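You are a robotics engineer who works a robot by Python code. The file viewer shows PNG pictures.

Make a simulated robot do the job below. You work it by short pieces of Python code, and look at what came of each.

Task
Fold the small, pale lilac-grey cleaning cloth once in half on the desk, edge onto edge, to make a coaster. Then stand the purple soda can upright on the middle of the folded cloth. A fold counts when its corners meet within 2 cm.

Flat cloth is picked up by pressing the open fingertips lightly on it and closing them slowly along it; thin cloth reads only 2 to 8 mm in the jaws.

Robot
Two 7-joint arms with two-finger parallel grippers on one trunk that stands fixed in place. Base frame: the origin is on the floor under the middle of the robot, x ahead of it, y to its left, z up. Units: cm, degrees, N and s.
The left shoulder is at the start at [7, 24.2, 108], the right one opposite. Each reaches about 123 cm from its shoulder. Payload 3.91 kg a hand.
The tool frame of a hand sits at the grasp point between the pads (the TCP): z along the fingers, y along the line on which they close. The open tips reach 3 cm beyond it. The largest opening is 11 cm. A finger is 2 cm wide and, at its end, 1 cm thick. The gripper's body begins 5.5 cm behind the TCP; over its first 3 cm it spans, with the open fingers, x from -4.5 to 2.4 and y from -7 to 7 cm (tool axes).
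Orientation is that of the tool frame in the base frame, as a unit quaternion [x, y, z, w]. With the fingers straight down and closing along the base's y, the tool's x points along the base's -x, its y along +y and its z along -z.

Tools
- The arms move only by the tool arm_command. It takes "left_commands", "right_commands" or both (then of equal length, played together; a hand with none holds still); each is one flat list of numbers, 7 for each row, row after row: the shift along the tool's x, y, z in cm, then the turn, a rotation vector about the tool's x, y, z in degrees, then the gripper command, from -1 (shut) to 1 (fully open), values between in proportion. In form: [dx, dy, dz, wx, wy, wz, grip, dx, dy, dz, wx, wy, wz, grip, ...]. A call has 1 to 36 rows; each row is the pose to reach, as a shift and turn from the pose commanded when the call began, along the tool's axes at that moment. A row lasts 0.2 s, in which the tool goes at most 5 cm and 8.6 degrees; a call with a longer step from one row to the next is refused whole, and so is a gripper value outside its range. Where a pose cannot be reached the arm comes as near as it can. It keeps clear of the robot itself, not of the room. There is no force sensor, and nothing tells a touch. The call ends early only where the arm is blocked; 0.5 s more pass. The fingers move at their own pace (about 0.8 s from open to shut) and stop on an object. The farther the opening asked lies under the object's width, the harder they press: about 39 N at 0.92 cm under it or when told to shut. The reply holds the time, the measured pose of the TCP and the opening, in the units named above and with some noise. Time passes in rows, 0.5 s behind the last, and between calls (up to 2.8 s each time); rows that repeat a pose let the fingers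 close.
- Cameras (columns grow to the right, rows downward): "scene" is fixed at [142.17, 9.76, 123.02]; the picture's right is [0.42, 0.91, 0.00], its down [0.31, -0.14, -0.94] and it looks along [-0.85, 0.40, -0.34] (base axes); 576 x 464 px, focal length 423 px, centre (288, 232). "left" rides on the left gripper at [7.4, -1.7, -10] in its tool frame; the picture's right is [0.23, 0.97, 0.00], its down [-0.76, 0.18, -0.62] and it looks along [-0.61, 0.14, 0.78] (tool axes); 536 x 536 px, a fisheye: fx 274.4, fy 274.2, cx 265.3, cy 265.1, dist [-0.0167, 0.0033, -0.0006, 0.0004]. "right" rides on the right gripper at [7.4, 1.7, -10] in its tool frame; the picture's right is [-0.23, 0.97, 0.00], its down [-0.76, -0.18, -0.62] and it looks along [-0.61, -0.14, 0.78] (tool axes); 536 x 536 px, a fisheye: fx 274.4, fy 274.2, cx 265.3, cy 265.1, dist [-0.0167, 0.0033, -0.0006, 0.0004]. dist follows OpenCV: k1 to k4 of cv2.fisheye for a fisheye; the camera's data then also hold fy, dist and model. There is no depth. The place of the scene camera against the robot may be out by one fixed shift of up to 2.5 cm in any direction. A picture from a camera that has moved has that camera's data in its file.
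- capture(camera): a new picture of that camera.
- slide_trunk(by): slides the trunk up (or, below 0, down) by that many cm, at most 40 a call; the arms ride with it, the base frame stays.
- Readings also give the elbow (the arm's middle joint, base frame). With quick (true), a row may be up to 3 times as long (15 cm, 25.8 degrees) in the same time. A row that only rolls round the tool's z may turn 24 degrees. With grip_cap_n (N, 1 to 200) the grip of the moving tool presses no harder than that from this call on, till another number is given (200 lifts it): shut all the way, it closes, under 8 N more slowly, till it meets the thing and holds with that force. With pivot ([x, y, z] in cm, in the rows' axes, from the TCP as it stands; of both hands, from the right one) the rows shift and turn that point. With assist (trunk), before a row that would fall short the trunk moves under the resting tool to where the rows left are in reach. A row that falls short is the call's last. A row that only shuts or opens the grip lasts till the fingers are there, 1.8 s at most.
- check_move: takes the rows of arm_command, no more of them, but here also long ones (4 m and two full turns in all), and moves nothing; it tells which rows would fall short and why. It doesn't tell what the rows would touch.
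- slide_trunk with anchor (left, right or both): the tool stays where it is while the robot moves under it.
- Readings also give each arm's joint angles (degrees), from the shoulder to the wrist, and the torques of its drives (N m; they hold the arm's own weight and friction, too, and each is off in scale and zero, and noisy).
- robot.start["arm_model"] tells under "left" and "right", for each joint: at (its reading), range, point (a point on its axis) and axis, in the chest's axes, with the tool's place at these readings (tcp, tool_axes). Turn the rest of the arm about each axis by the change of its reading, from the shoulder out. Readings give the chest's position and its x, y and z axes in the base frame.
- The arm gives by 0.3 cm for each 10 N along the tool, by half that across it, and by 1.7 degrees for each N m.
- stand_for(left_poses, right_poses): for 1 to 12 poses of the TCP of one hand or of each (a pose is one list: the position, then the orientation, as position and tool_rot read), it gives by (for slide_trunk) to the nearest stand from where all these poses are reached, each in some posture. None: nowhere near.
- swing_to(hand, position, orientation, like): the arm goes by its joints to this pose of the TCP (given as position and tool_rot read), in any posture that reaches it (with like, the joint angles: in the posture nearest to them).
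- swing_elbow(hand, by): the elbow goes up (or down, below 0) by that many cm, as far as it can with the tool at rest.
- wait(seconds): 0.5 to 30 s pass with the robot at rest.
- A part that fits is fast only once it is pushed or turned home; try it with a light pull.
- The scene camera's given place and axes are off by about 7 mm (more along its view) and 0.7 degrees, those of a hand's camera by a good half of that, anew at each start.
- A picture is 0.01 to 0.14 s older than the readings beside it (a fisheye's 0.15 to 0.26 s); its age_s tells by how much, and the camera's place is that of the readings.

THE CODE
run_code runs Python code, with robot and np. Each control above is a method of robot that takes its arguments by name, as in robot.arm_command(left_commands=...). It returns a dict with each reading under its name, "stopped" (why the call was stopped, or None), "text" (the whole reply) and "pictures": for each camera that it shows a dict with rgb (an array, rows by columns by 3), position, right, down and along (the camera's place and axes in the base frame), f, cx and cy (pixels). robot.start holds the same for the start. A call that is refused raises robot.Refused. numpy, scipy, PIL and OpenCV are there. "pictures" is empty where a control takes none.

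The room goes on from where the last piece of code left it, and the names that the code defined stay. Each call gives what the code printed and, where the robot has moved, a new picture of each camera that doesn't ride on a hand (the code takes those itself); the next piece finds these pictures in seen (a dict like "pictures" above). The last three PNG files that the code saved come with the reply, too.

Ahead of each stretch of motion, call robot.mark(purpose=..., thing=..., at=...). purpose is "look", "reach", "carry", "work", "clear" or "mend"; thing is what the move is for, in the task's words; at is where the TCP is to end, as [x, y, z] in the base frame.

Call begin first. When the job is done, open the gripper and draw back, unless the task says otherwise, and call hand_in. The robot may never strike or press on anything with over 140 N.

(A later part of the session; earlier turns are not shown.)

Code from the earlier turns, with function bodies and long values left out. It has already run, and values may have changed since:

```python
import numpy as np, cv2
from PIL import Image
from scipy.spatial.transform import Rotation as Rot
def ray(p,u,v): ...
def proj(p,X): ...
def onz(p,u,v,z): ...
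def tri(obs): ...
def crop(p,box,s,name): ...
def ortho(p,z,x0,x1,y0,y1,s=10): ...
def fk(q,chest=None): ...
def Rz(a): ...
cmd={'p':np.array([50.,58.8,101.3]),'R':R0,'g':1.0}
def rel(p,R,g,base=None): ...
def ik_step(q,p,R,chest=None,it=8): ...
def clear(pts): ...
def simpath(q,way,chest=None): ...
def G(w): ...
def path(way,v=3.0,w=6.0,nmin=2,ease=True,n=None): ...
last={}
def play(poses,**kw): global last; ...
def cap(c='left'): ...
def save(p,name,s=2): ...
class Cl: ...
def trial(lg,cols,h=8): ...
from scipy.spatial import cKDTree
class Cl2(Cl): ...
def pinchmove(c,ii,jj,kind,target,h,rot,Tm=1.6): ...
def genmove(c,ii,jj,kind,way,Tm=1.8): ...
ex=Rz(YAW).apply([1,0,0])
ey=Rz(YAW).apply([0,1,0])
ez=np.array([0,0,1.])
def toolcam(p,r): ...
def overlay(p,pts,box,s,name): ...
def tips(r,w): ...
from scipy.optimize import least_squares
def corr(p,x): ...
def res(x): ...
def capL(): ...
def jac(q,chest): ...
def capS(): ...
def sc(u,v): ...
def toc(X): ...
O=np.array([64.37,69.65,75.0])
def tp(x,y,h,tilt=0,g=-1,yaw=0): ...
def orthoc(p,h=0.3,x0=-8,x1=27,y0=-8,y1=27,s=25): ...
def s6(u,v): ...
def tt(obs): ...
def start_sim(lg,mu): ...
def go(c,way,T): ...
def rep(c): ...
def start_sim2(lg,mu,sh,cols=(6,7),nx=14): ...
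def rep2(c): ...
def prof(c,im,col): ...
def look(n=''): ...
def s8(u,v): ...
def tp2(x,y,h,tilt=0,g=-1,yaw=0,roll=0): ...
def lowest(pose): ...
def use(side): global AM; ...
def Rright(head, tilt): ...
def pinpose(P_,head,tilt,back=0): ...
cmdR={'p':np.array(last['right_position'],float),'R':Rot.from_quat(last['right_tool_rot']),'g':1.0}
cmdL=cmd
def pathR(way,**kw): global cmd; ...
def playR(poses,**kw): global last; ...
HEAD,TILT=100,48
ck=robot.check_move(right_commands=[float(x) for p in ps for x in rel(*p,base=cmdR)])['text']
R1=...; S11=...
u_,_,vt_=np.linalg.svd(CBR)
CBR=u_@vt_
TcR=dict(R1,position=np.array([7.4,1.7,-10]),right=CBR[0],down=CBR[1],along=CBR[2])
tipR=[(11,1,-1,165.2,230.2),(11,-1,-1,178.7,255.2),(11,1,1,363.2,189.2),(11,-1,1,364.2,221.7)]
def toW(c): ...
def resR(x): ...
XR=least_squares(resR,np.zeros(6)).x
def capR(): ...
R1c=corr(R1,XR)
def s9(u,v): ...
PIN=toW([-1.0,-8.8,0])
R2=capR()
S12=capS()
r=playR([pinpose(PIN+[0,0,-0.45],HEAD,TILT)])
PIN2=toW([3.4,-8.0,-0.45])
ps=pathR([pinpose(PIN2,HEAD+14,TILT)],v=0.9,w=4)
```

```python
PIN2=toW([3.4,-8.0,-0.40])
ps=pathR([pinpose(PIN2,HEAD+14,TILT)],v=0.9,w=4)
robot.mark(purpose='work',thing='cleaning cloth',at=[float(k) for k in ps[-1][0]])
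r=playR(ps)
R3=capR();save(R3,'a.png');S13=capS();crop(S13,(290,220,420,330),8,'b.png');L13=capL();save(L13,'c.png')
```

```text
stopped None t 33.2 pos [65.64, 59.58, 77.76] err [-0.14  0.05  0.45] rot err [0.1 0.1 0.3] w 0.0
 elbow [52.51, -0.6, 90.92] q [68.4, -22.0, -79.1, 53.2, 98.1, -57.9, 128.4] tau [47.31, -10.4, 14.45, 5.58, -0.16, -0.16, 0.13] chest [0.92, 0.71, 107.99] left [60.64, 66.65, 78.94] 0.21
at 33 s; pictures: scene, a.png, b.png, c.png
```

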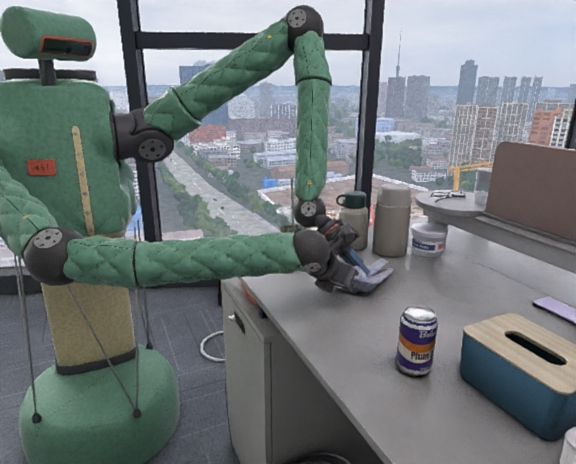

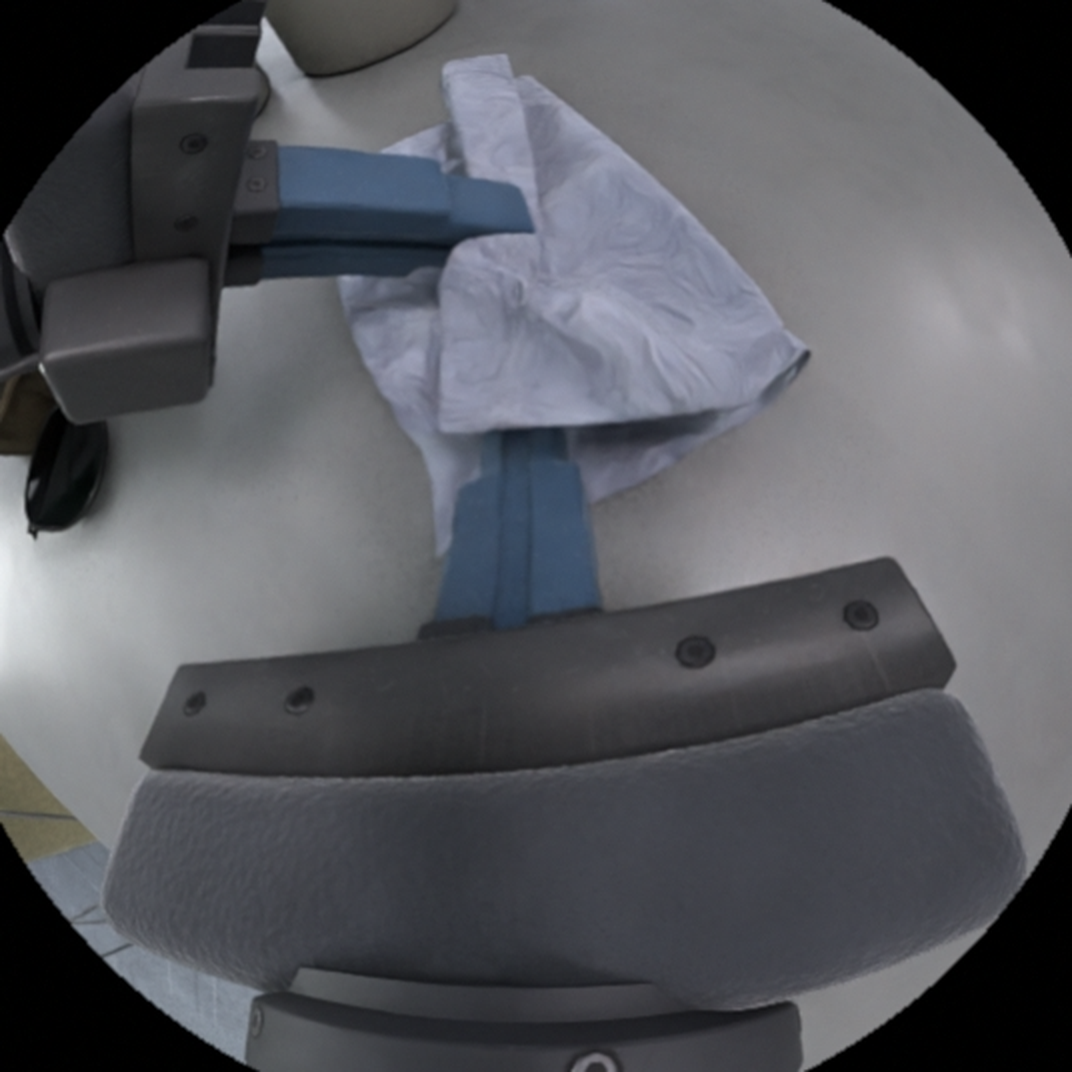

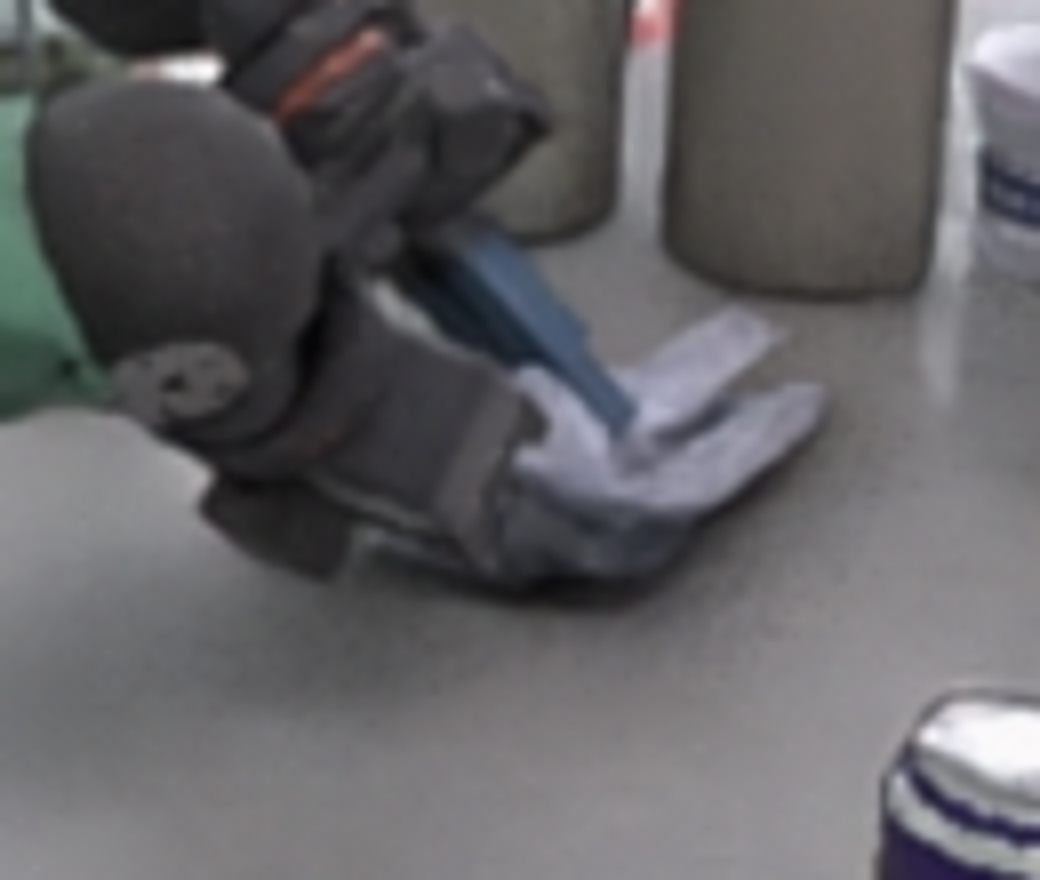

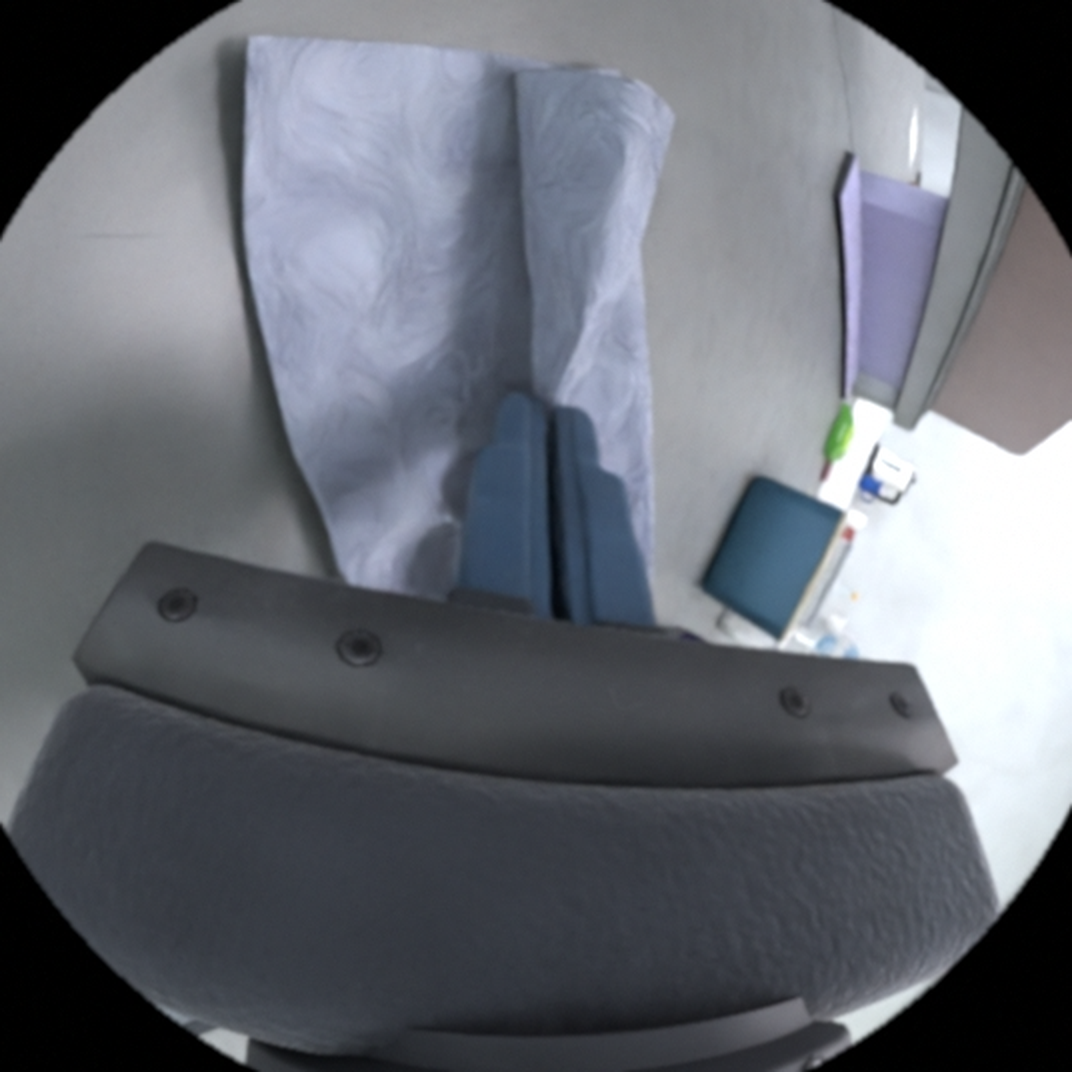

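```python
print('A',toc(onz(L13,124.3,18,75.6)),toc(onz(L13,124.3,18,76)))
print('B',tt([(L13,338,59),(R3,253.5,27),(S13,*s9(790,333))]))
print('Bridge',tt([(L13,258.5,36),(R3,221,34)]))
print('C',tt([(R3,219.5,216),(S13,*s9(515,455))]))
print('hingeDC',tt([(R3,404.5,176),(S13,*s9(695,520))]))
print('hingeAB',tt([(R3,264,37.5),(S13,*s9(825,390))]),tt([(R3,264,37.5),(L13,312,36)]))
print('D',toc(onz(R3,219,278,75.2)))
print('AD edge R',[toc(onz(R3,*k,75.4)) for k in ((169,142),(180,175),(212,225))])
print('AD edge L',[toc(onz(L13,*k,75.4)) for k in ((122,100),(132,170),(150,235),(173,290))])
print('AB edge L',[toc(onz(L13,*k,75.3)) for k in ((170,19),(220,23),(255,28))])
Image.fromarray(np.hstack([orthoc(R3,0.5,-16,14,-16,14,28),orthoc(L13,0.5,-16,14,-16,14,28)])).save('a.png')
crop(R3,(150,15,420,290),4,'b.png')
```

```text
A [-12.74  -1.42   0.6 ] [-12.74  -1.62   1.  ]
B (array([-6.31,  5.28,  3.29]), array([0.11, 0.07, 0.06]))
Bridge (array([-8.9 ,  3.38,  2.19]), array([0.98, 0.98]))
C (array([ 2.09, -7.66,  3.66]), array([1.27, 1.27]))
hingeDC (array([ 7.99, -2.66,  3.9 ]), array([0.07, 0.07]))
hingeAB (array([-7.08,  7.01,  0.74]), array([0.04, 0.04])) (array([-6.92,  6.89,  1.06]), array([0.13, 0.13]))
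D [  2.08 -11.55   0.2 ]
AD edge R [array([-7.05, -5.74,  0.4 ]), array([-4.25, -7.52,  0.4 ]), array([-0.06, -9.21,  0.4 ])]
AD edge L [array([-10.31,  -3.33,   0.4 ]), array([-8.07, -4.9 ,  0.4 ]), array([-5.46, -6.5 ,  0.4 ]), array([-2.26, -8.21,  0.4 ])]
AB edge L [array([-11.6 ,   0.19,   0.3 ]), array([-10.16,   2.17,   0.3 ]), array([-8.93,  3.94,  0.3 ])]
at 33 s; pictures: a.png, b.png
```

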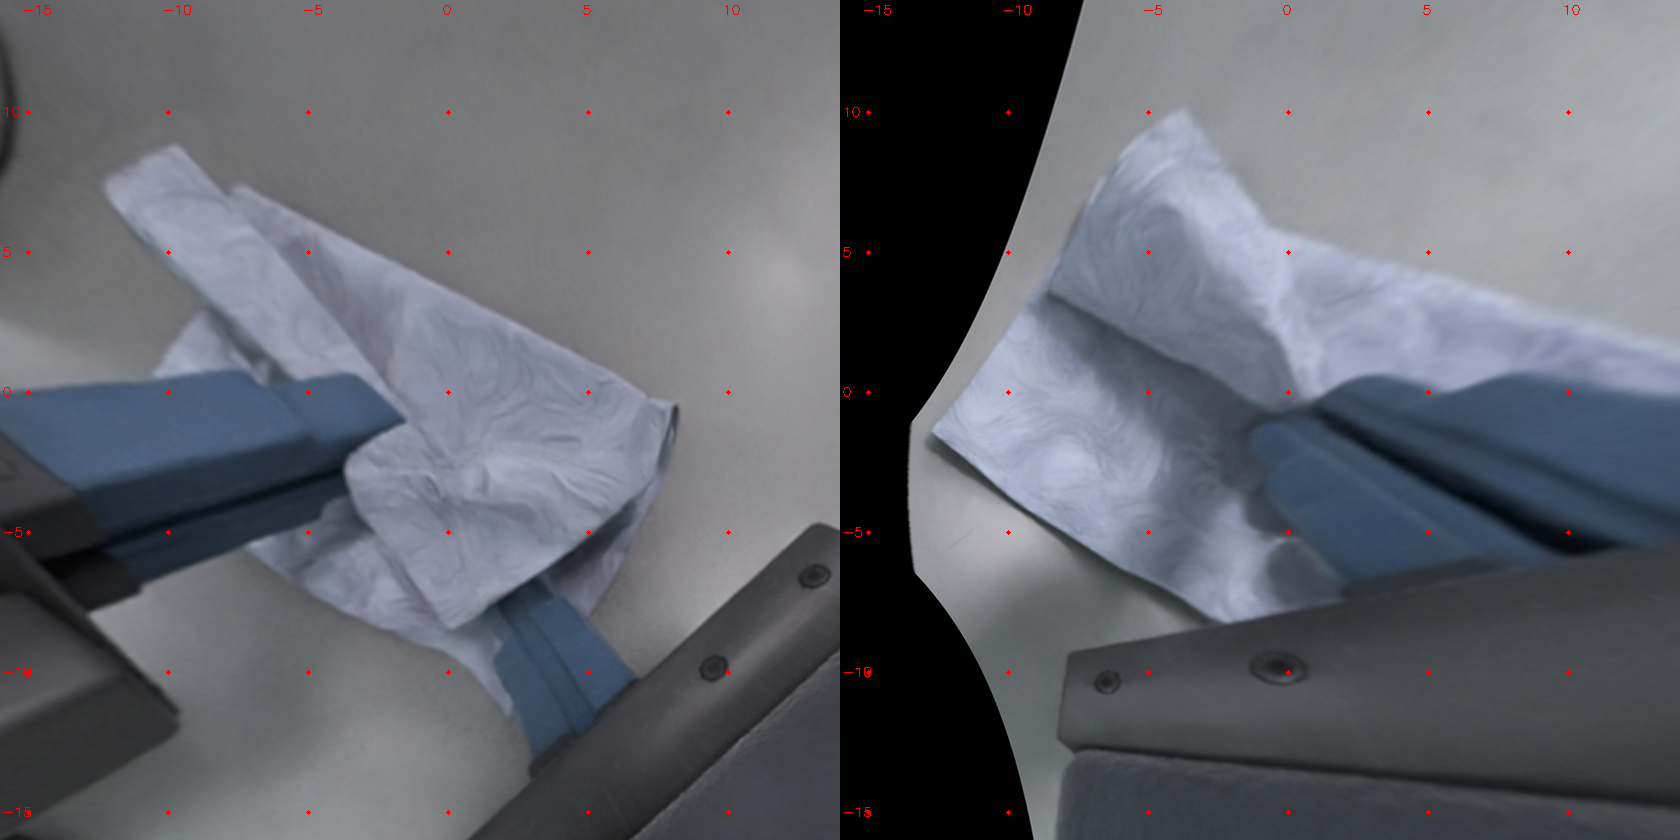

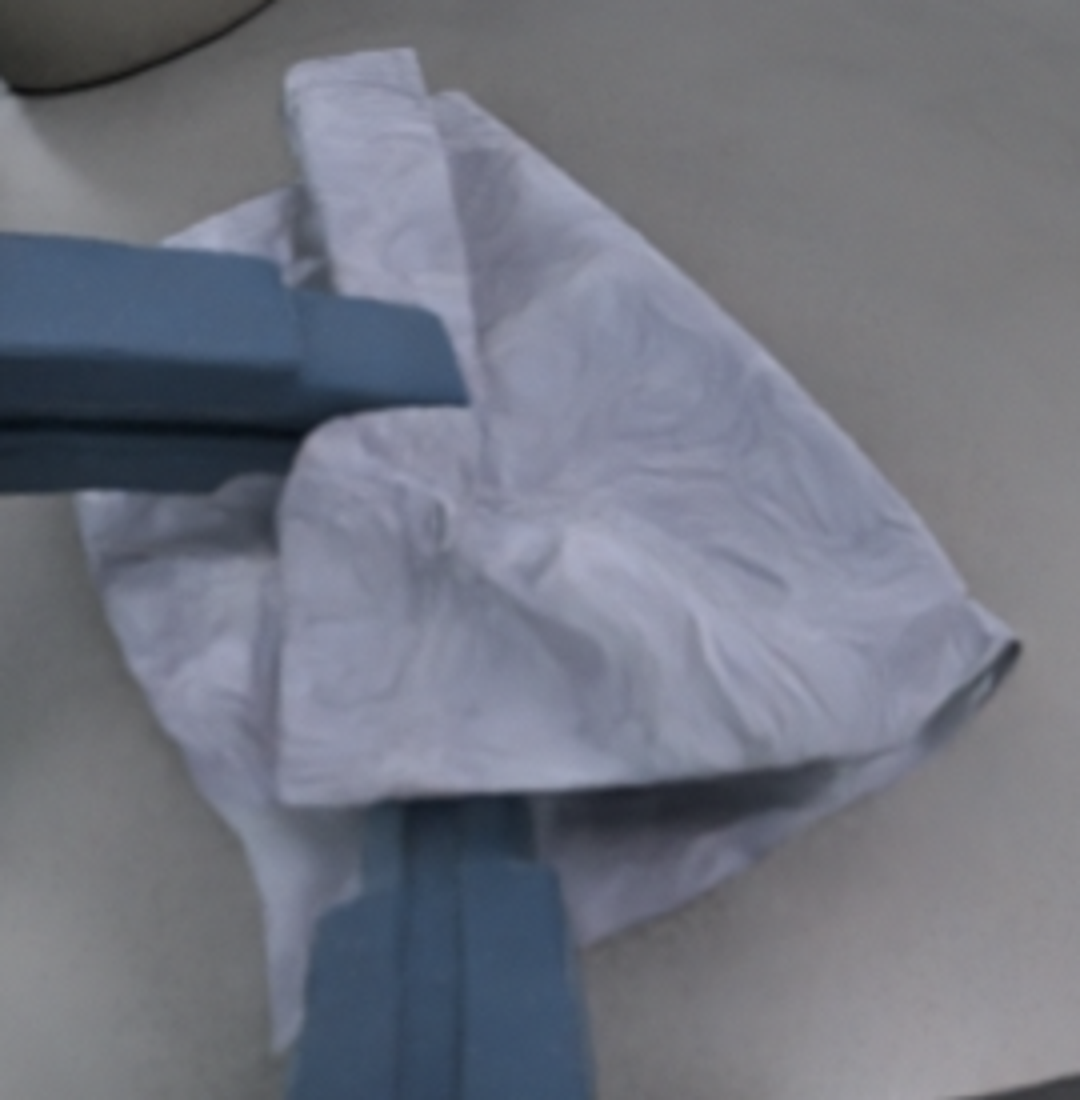

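```python
def boxpts(x0,x1,y0,y1,z0,z1,d=0.8):
    g=np.stack(np.meshgrid(*[np.linspace(a,b,max(2,int((b-a)/d)+1)) for a,b in ((x0,x1),(y0,y1),(z0,z1))],indexing='ij'),-1).reshape(-1,3);return g
def sph(c,r,n=300):
    v=np.random.RandomState(0).randn(n,3);return np.array(c)+r*v/np.linalg.norm(v,axis=1)[:,None]
def handpts(pose,side):
    p,R,g=pose;w=(g+1)*5.5
    parts={'body':boxpts(-2.6,2.6,-7,7,-11.5,-5.5),'bump':boxpts(-4.6,-2.4,-2.3,2.3,-10,-5.5),'neck':sph([0,0,-13],4.5),'wrist':sph([0,0,-19],5.6),
     'cam':sph([8,-1.8 if side=='left' else 1.8,-11],2.8),'fing':np.r_[boxpts(-1,1,w/2,w/2+1.3,-5.5,3,.5),boxpts(-1,1,-w/2-1.3,-w/2,-5.5,3,.5)]}
    return {k:p+R.apply(v) for k,v in parts.items()}
def gap(pl,pr):
    a=handpts(pl,'left');b=handpts(pr,'right');best=[]
    for kb,vb in b.items():
        t=cKDTree(vb)
        for ka,va in a.items(): best.append((round(float(t.query(va)[0].min()),1),ka,kb))
    return sorted(best)[:2]
def curL(): return (cmdL['p'],cmdL['R'],cmdL['g'])
def curR(): return (cmdR['p'],cmdR['R'],cmdR['g'])
print(gap(curL(),curR()))
w1=tp2(-1.25+0.6,-2.1+0.7,3.0,48,G(3.2),yaw=-40,roll=4)
w2=tp2(-2.2,-4.2,6.0,42,G(3.2),yaw=-36,roll=0)
for w in (w1,w2): print(gap(w,curR()),lowest(w))
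simpath(last['left_joint angles'],[(p.round(1).tolist(),R) for p,R,g in (w1,w2)])
```

```text
[(5.0, 'fing', 'fing'), (5.2, 'bump', 'body')]
[(5.0, 'fing', 'fing'), (5.3, 'bump', 'body')] 3.1705093554947297
[(5.4, 'bump', 'body'), (5.4, 'fing', 'fing')] 7.632816772045842
[61.5, 67.2, 80.0] [-30. 132. -21. 122.  14. -40.  48.] elbow [ 27.  65. 137.] {'big': 22.6, 'green': 19.6, 'straw': 11.7, 'cup': 11.8}
[59.4, 65.2, 83.2] [-25. 137. -24. 125.  23. -33.  50.] elbow [ 26.  62. 142.] {'big': 24.5, 'green': 21.9, 'straw': 13.2, 'cup': 14.2}
at 33 s; pictures: none, as the robot has not moved
```

```python
robot.mark(purpose='clear',thing='cleaning cloth',at=[float(k) for k in w2[0]])
ps=path([w1],n=4,ease=False)
save_cmd=dict(cmd);cmd.update(p=w1[0],R=w1[1],g=w1[2]);ps2=path([w2],n=5);cmd.update(save_cmd)
r=play(ps+[w1]+ps2)
R4=capR();save(R4,'a.png');S14=capS();crop(S14,(290,220,420,330),8,'b.png');L14=capL();save(L14,'c.png')
```

```text
stopped None t 36.2 pos [59.14, 65.02, 83.37] err [-0.22 -0.14  0.14] rot err [0.  0.1 0. ] w 3.23
 elbow [23.54, 63.77, 141.41] q [-20.8, 134.5, -24.3, 126.6, 26.2, -35.7, 43.6] tau [21.61, 32.29, 9.75, -2.94, -0.23, -0.38, 0.22] chest [0.78, 0.71, 108.0]
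at 36 s; pictures: scene, a.png, b.png, c.png
```

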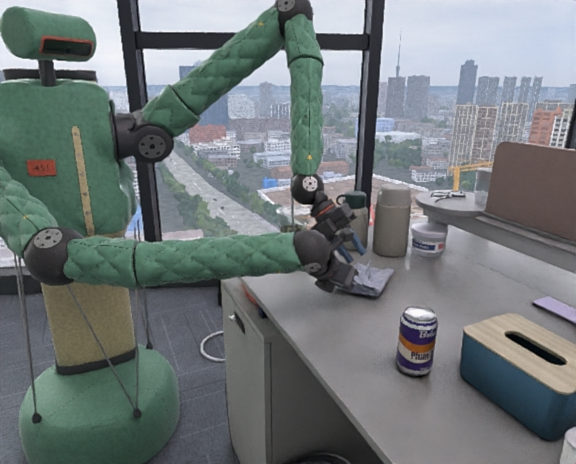

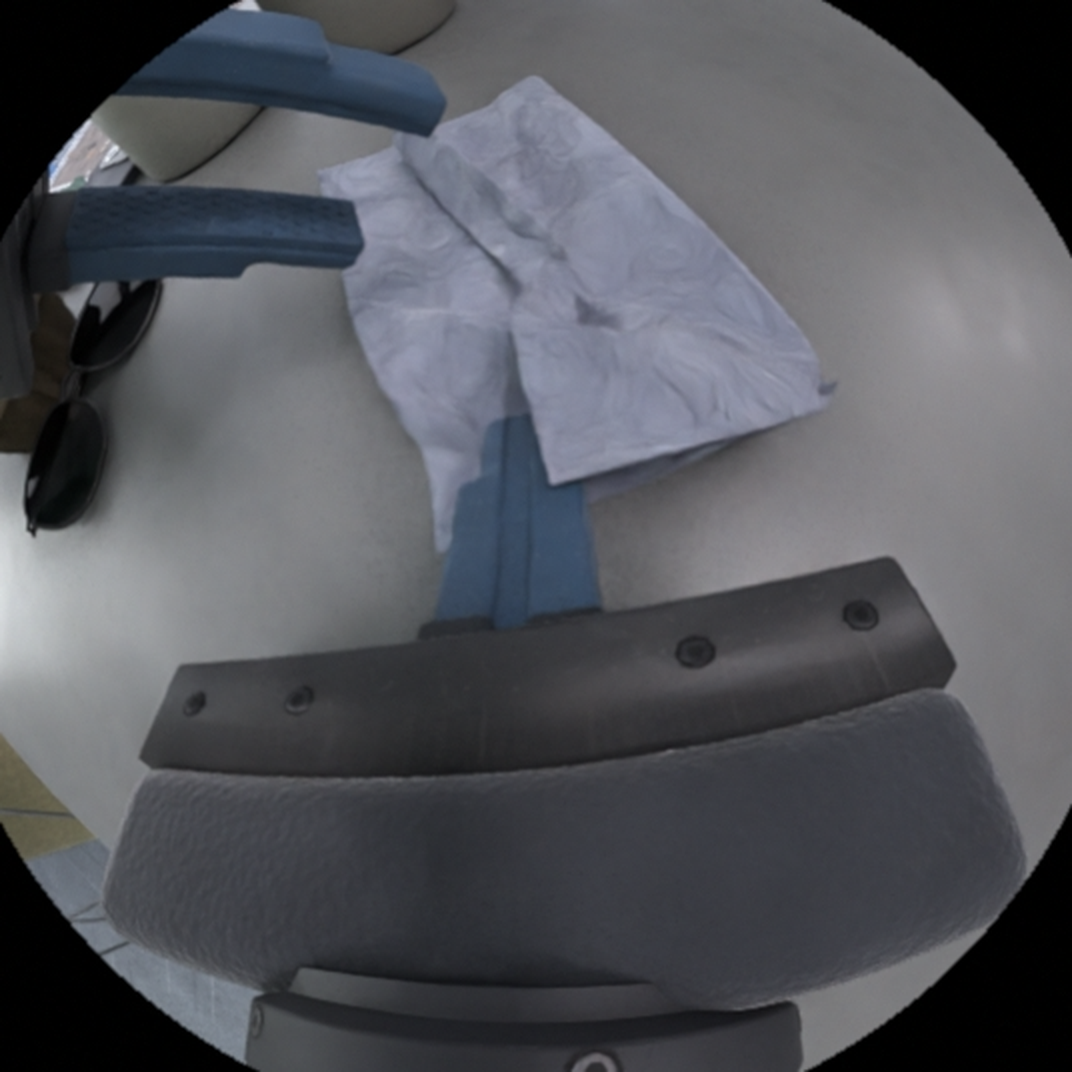

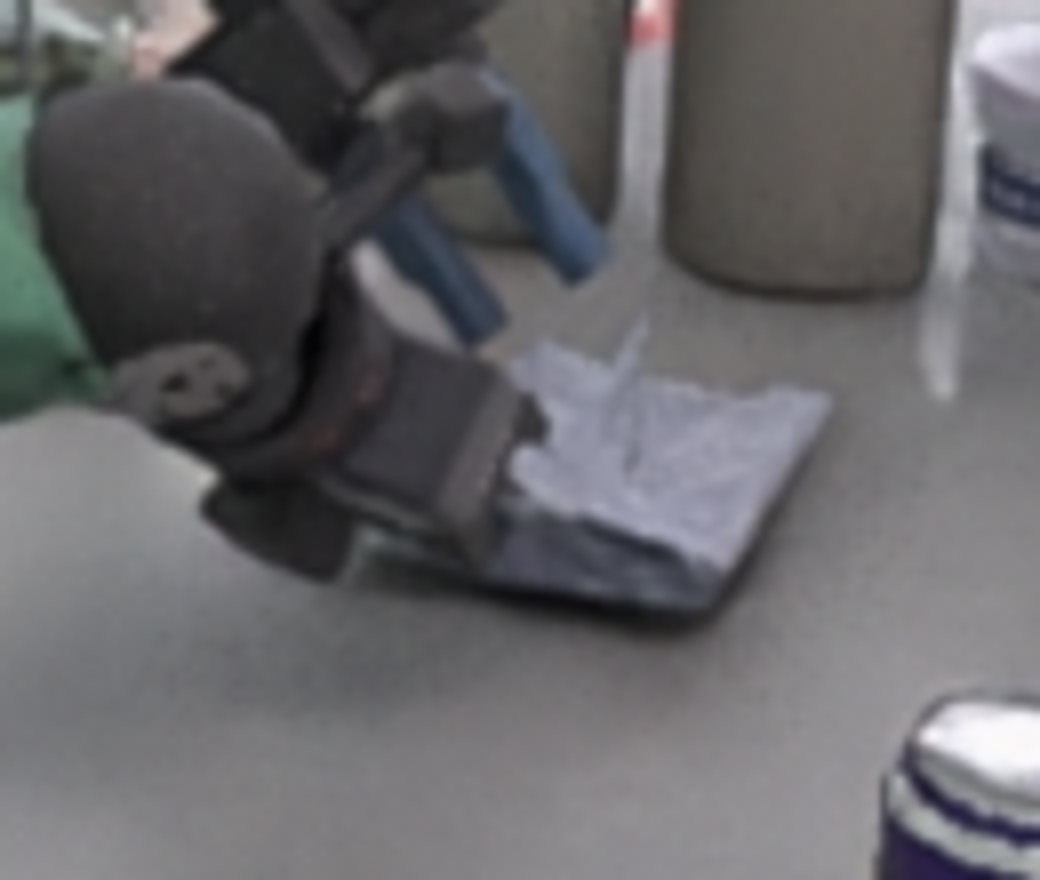

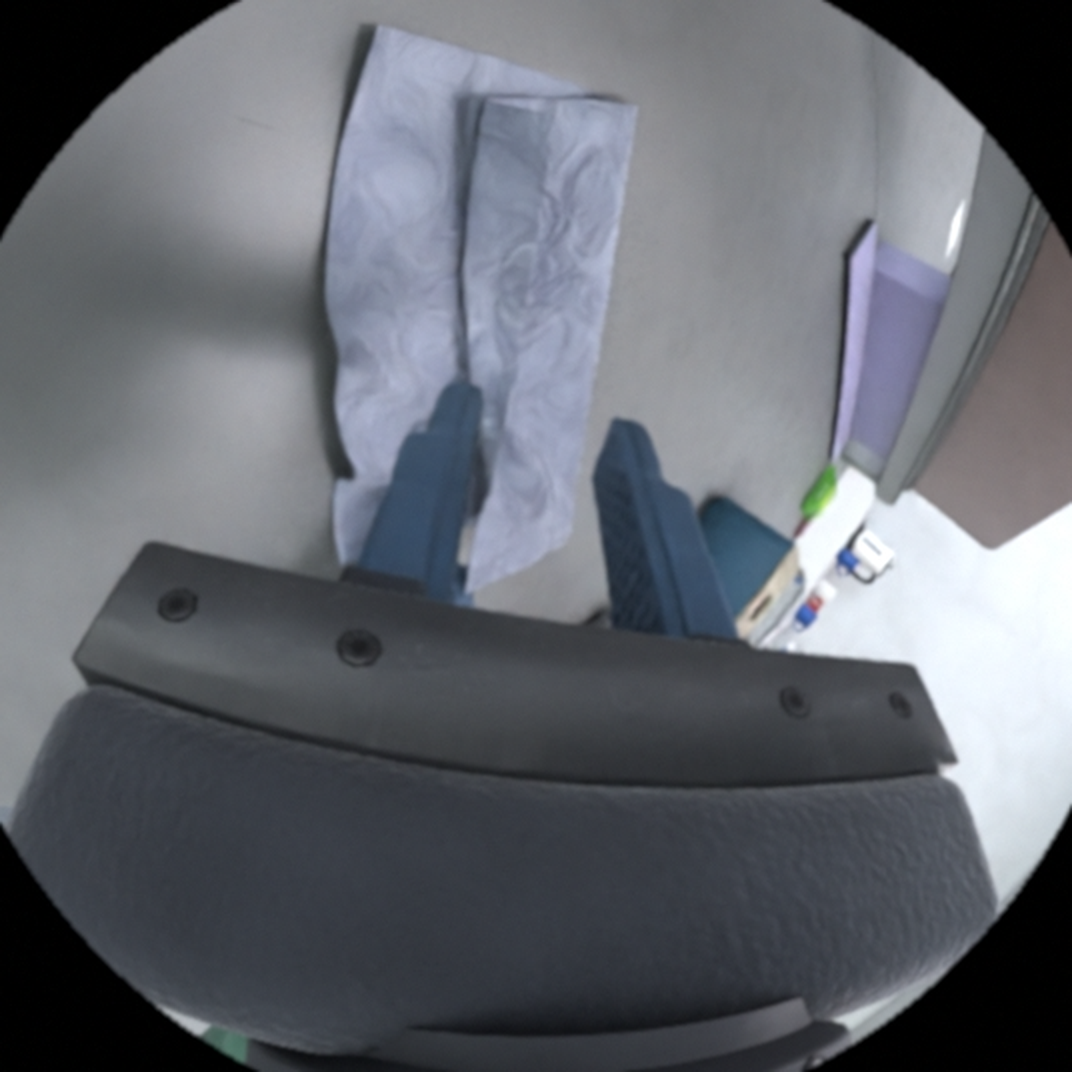

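```python
pts={}
def T3(n,obs):
    X,e=tri(obs);pts[n]=toc(X);print(n,pts[n],np.round(e,2))
T3('A',[(L14,188,12),(R4,158.7,86),(S14,*s9(543,342))])
T3('B',[(L14,242,49),(R4,199,66),(S14,*s9(645,315))])
T3('hAB',[(L14,318,52.5),(R4,267,37),(S14,*s9(833,395))])
T3('C',[(L14,234,297),(R4,275,242)])
T3('hDC',[(L14,283,270),(R4,415,199),(S14,*s9(722,580))])
T3('flapbase',[(L14,274,50),(S14,*s9(625,375))])
pts['D']=toc(onz(R4,219,277,75.2));print(pts['D'])
Image.fromarray(np.hstack([orthoc(R4,0.5,-16,14,-16,14,28),orthoc(L14,0.5,-16,14,-16,14,28)])).save('a.png')
crop(R4,(145,25,430,290),4,'b.png');crop(L14,(150,0,340,310),4,'c.png')
```

```text
A [-12.56  -1.37   0.54] [0.09 0.11 0.11]
B [-9.24  0.76  2.01] [0.79 0.4  0.91]
hAB [-6.62  7.02  0.8 ] [0.1  0.15 0.09]
C [ 4.75 -8.64  4.37] [0. 0.]
hDC [ 9.51 -2.9   2.97] [0.63 0.46 0.66]
flapbase [-8.61  1.17  1.48] [0.9 0.9]
[  2.08 -11.49   0.2 ]
at 36 s; pictures: a.png, b.png, c.png
```

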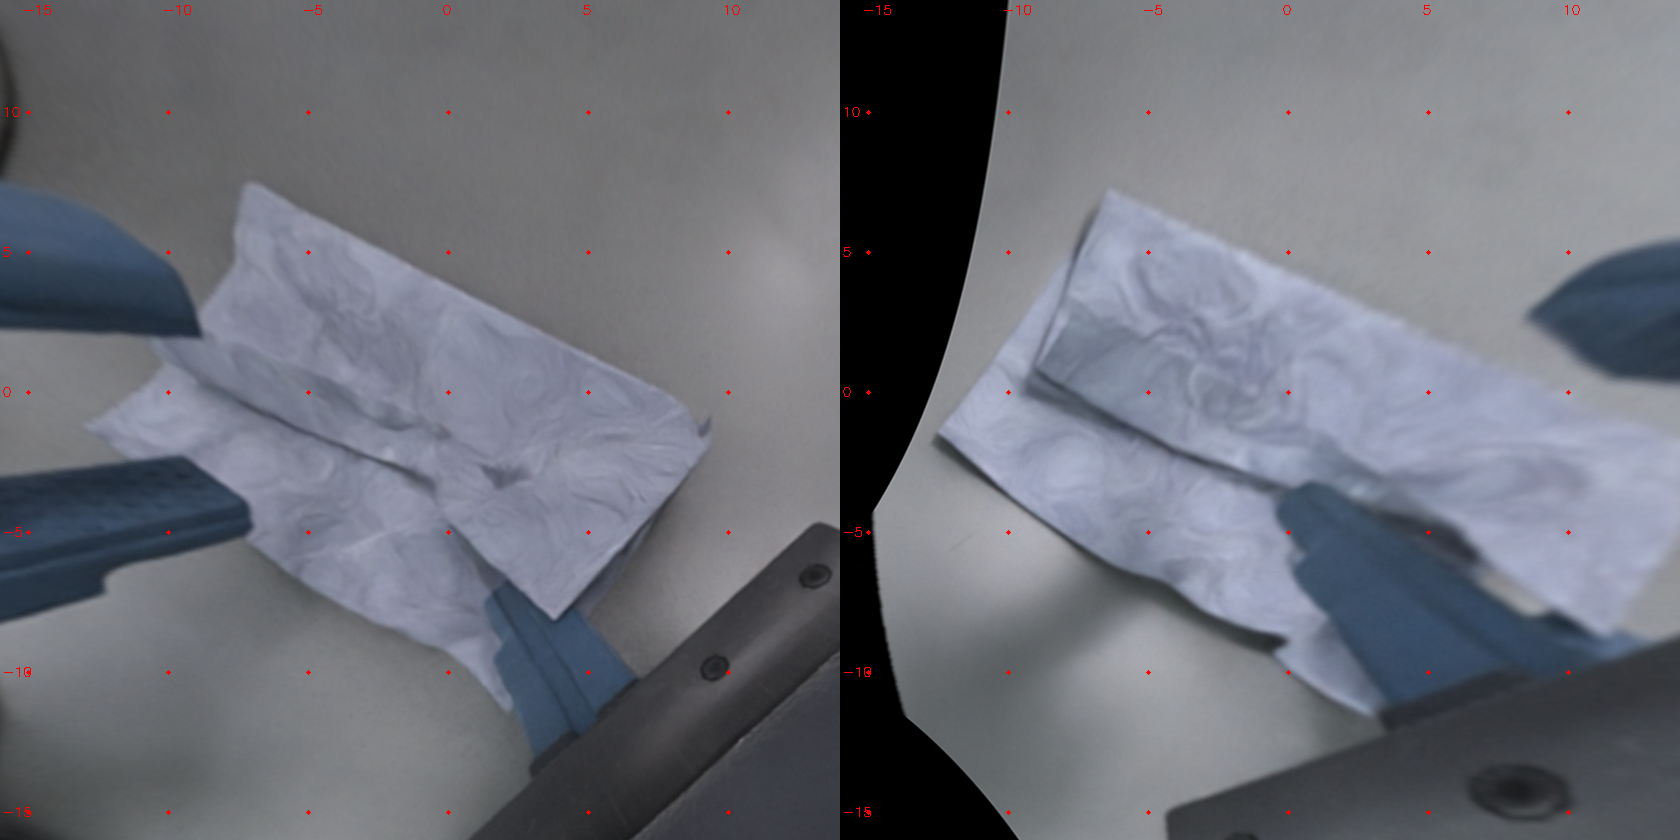

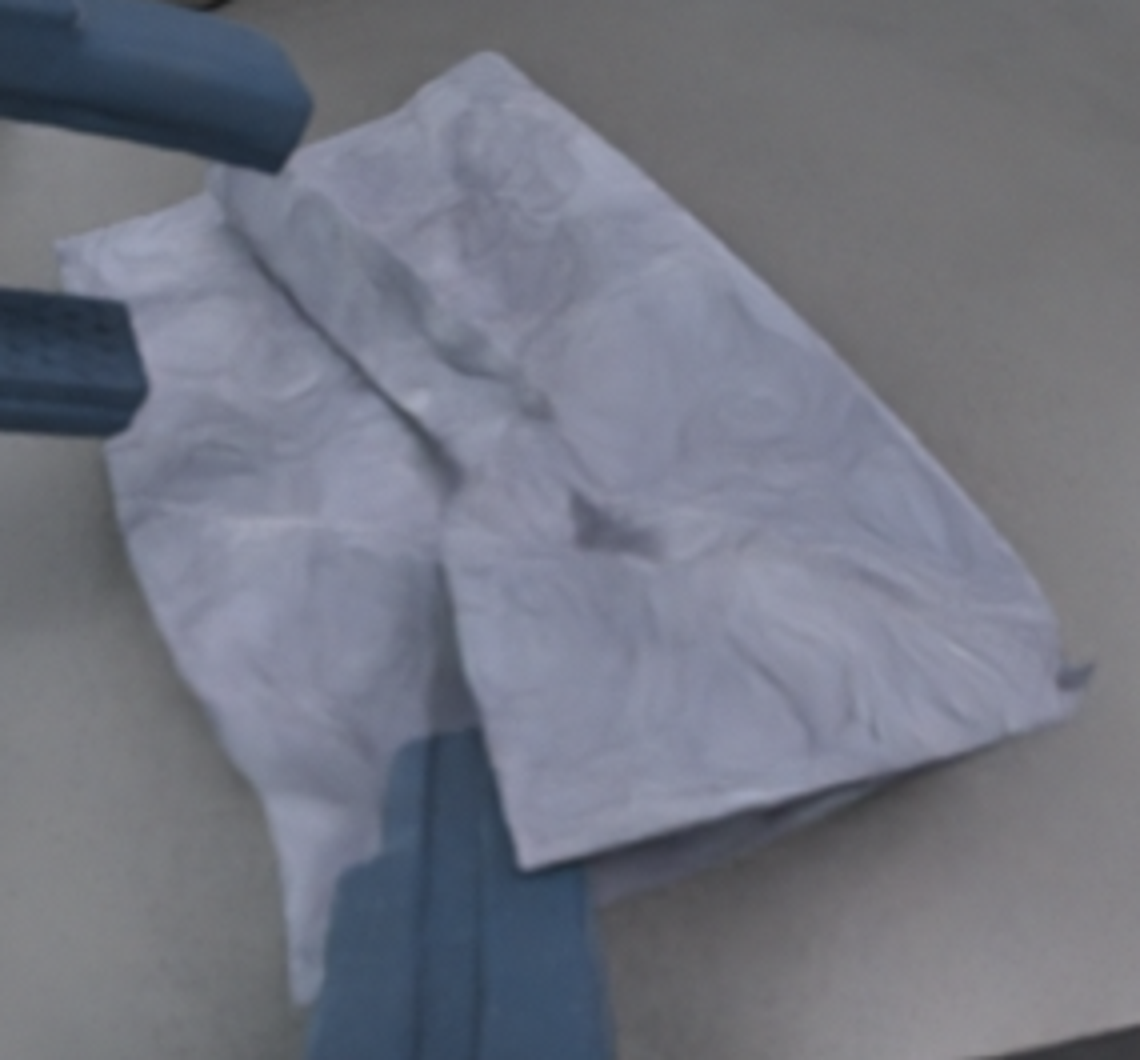

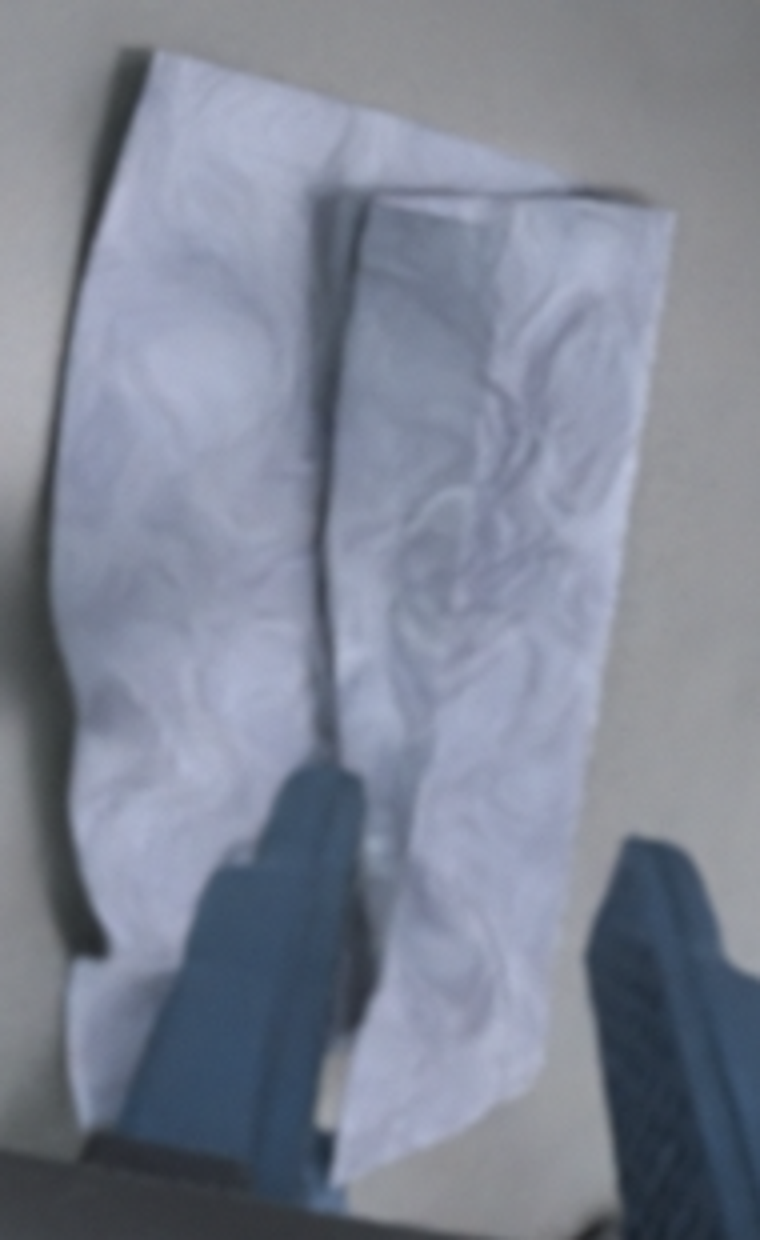

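```python
R5=capR();S15=capS();L15=capL()
print(robot.capture(camera='scene')['text'])
T3('B',[(L14,274,51),(S14,*s9(645,315))])
T3('flapbase',[(L14,242,49),(S14,*s9(615,378))])
a=np.hstack([L14['rgb'][0:310,150:340],L15['rgb'][0:310,150:340]]);Image.fromarray(a).resize((380*4,310*4),Image.BICUBIC).save('a.png')
a=np.vstack([S14['rgb'][250:305,335:405],S15['rgb'][250:305,335:405]]);Image.fromarray(a).resize((70*10,110*10),Image.BICUBIC).save('b.png')
a=np.hstack([R4['rgb'][25:290,145:430],R5['rgb'][25:290,145:430]]);Image.fromarray(a).resize((570*3,265*3),Image.BICUBIC).save('c.png')
```

```text
taken
B [-8.93  1.13  2.94] [0.02 0.02]
flapbase [-9.14  0.48  0.67] [0.2 0.2]
at 36 s; pictures: a.png, b.png, c.png
```

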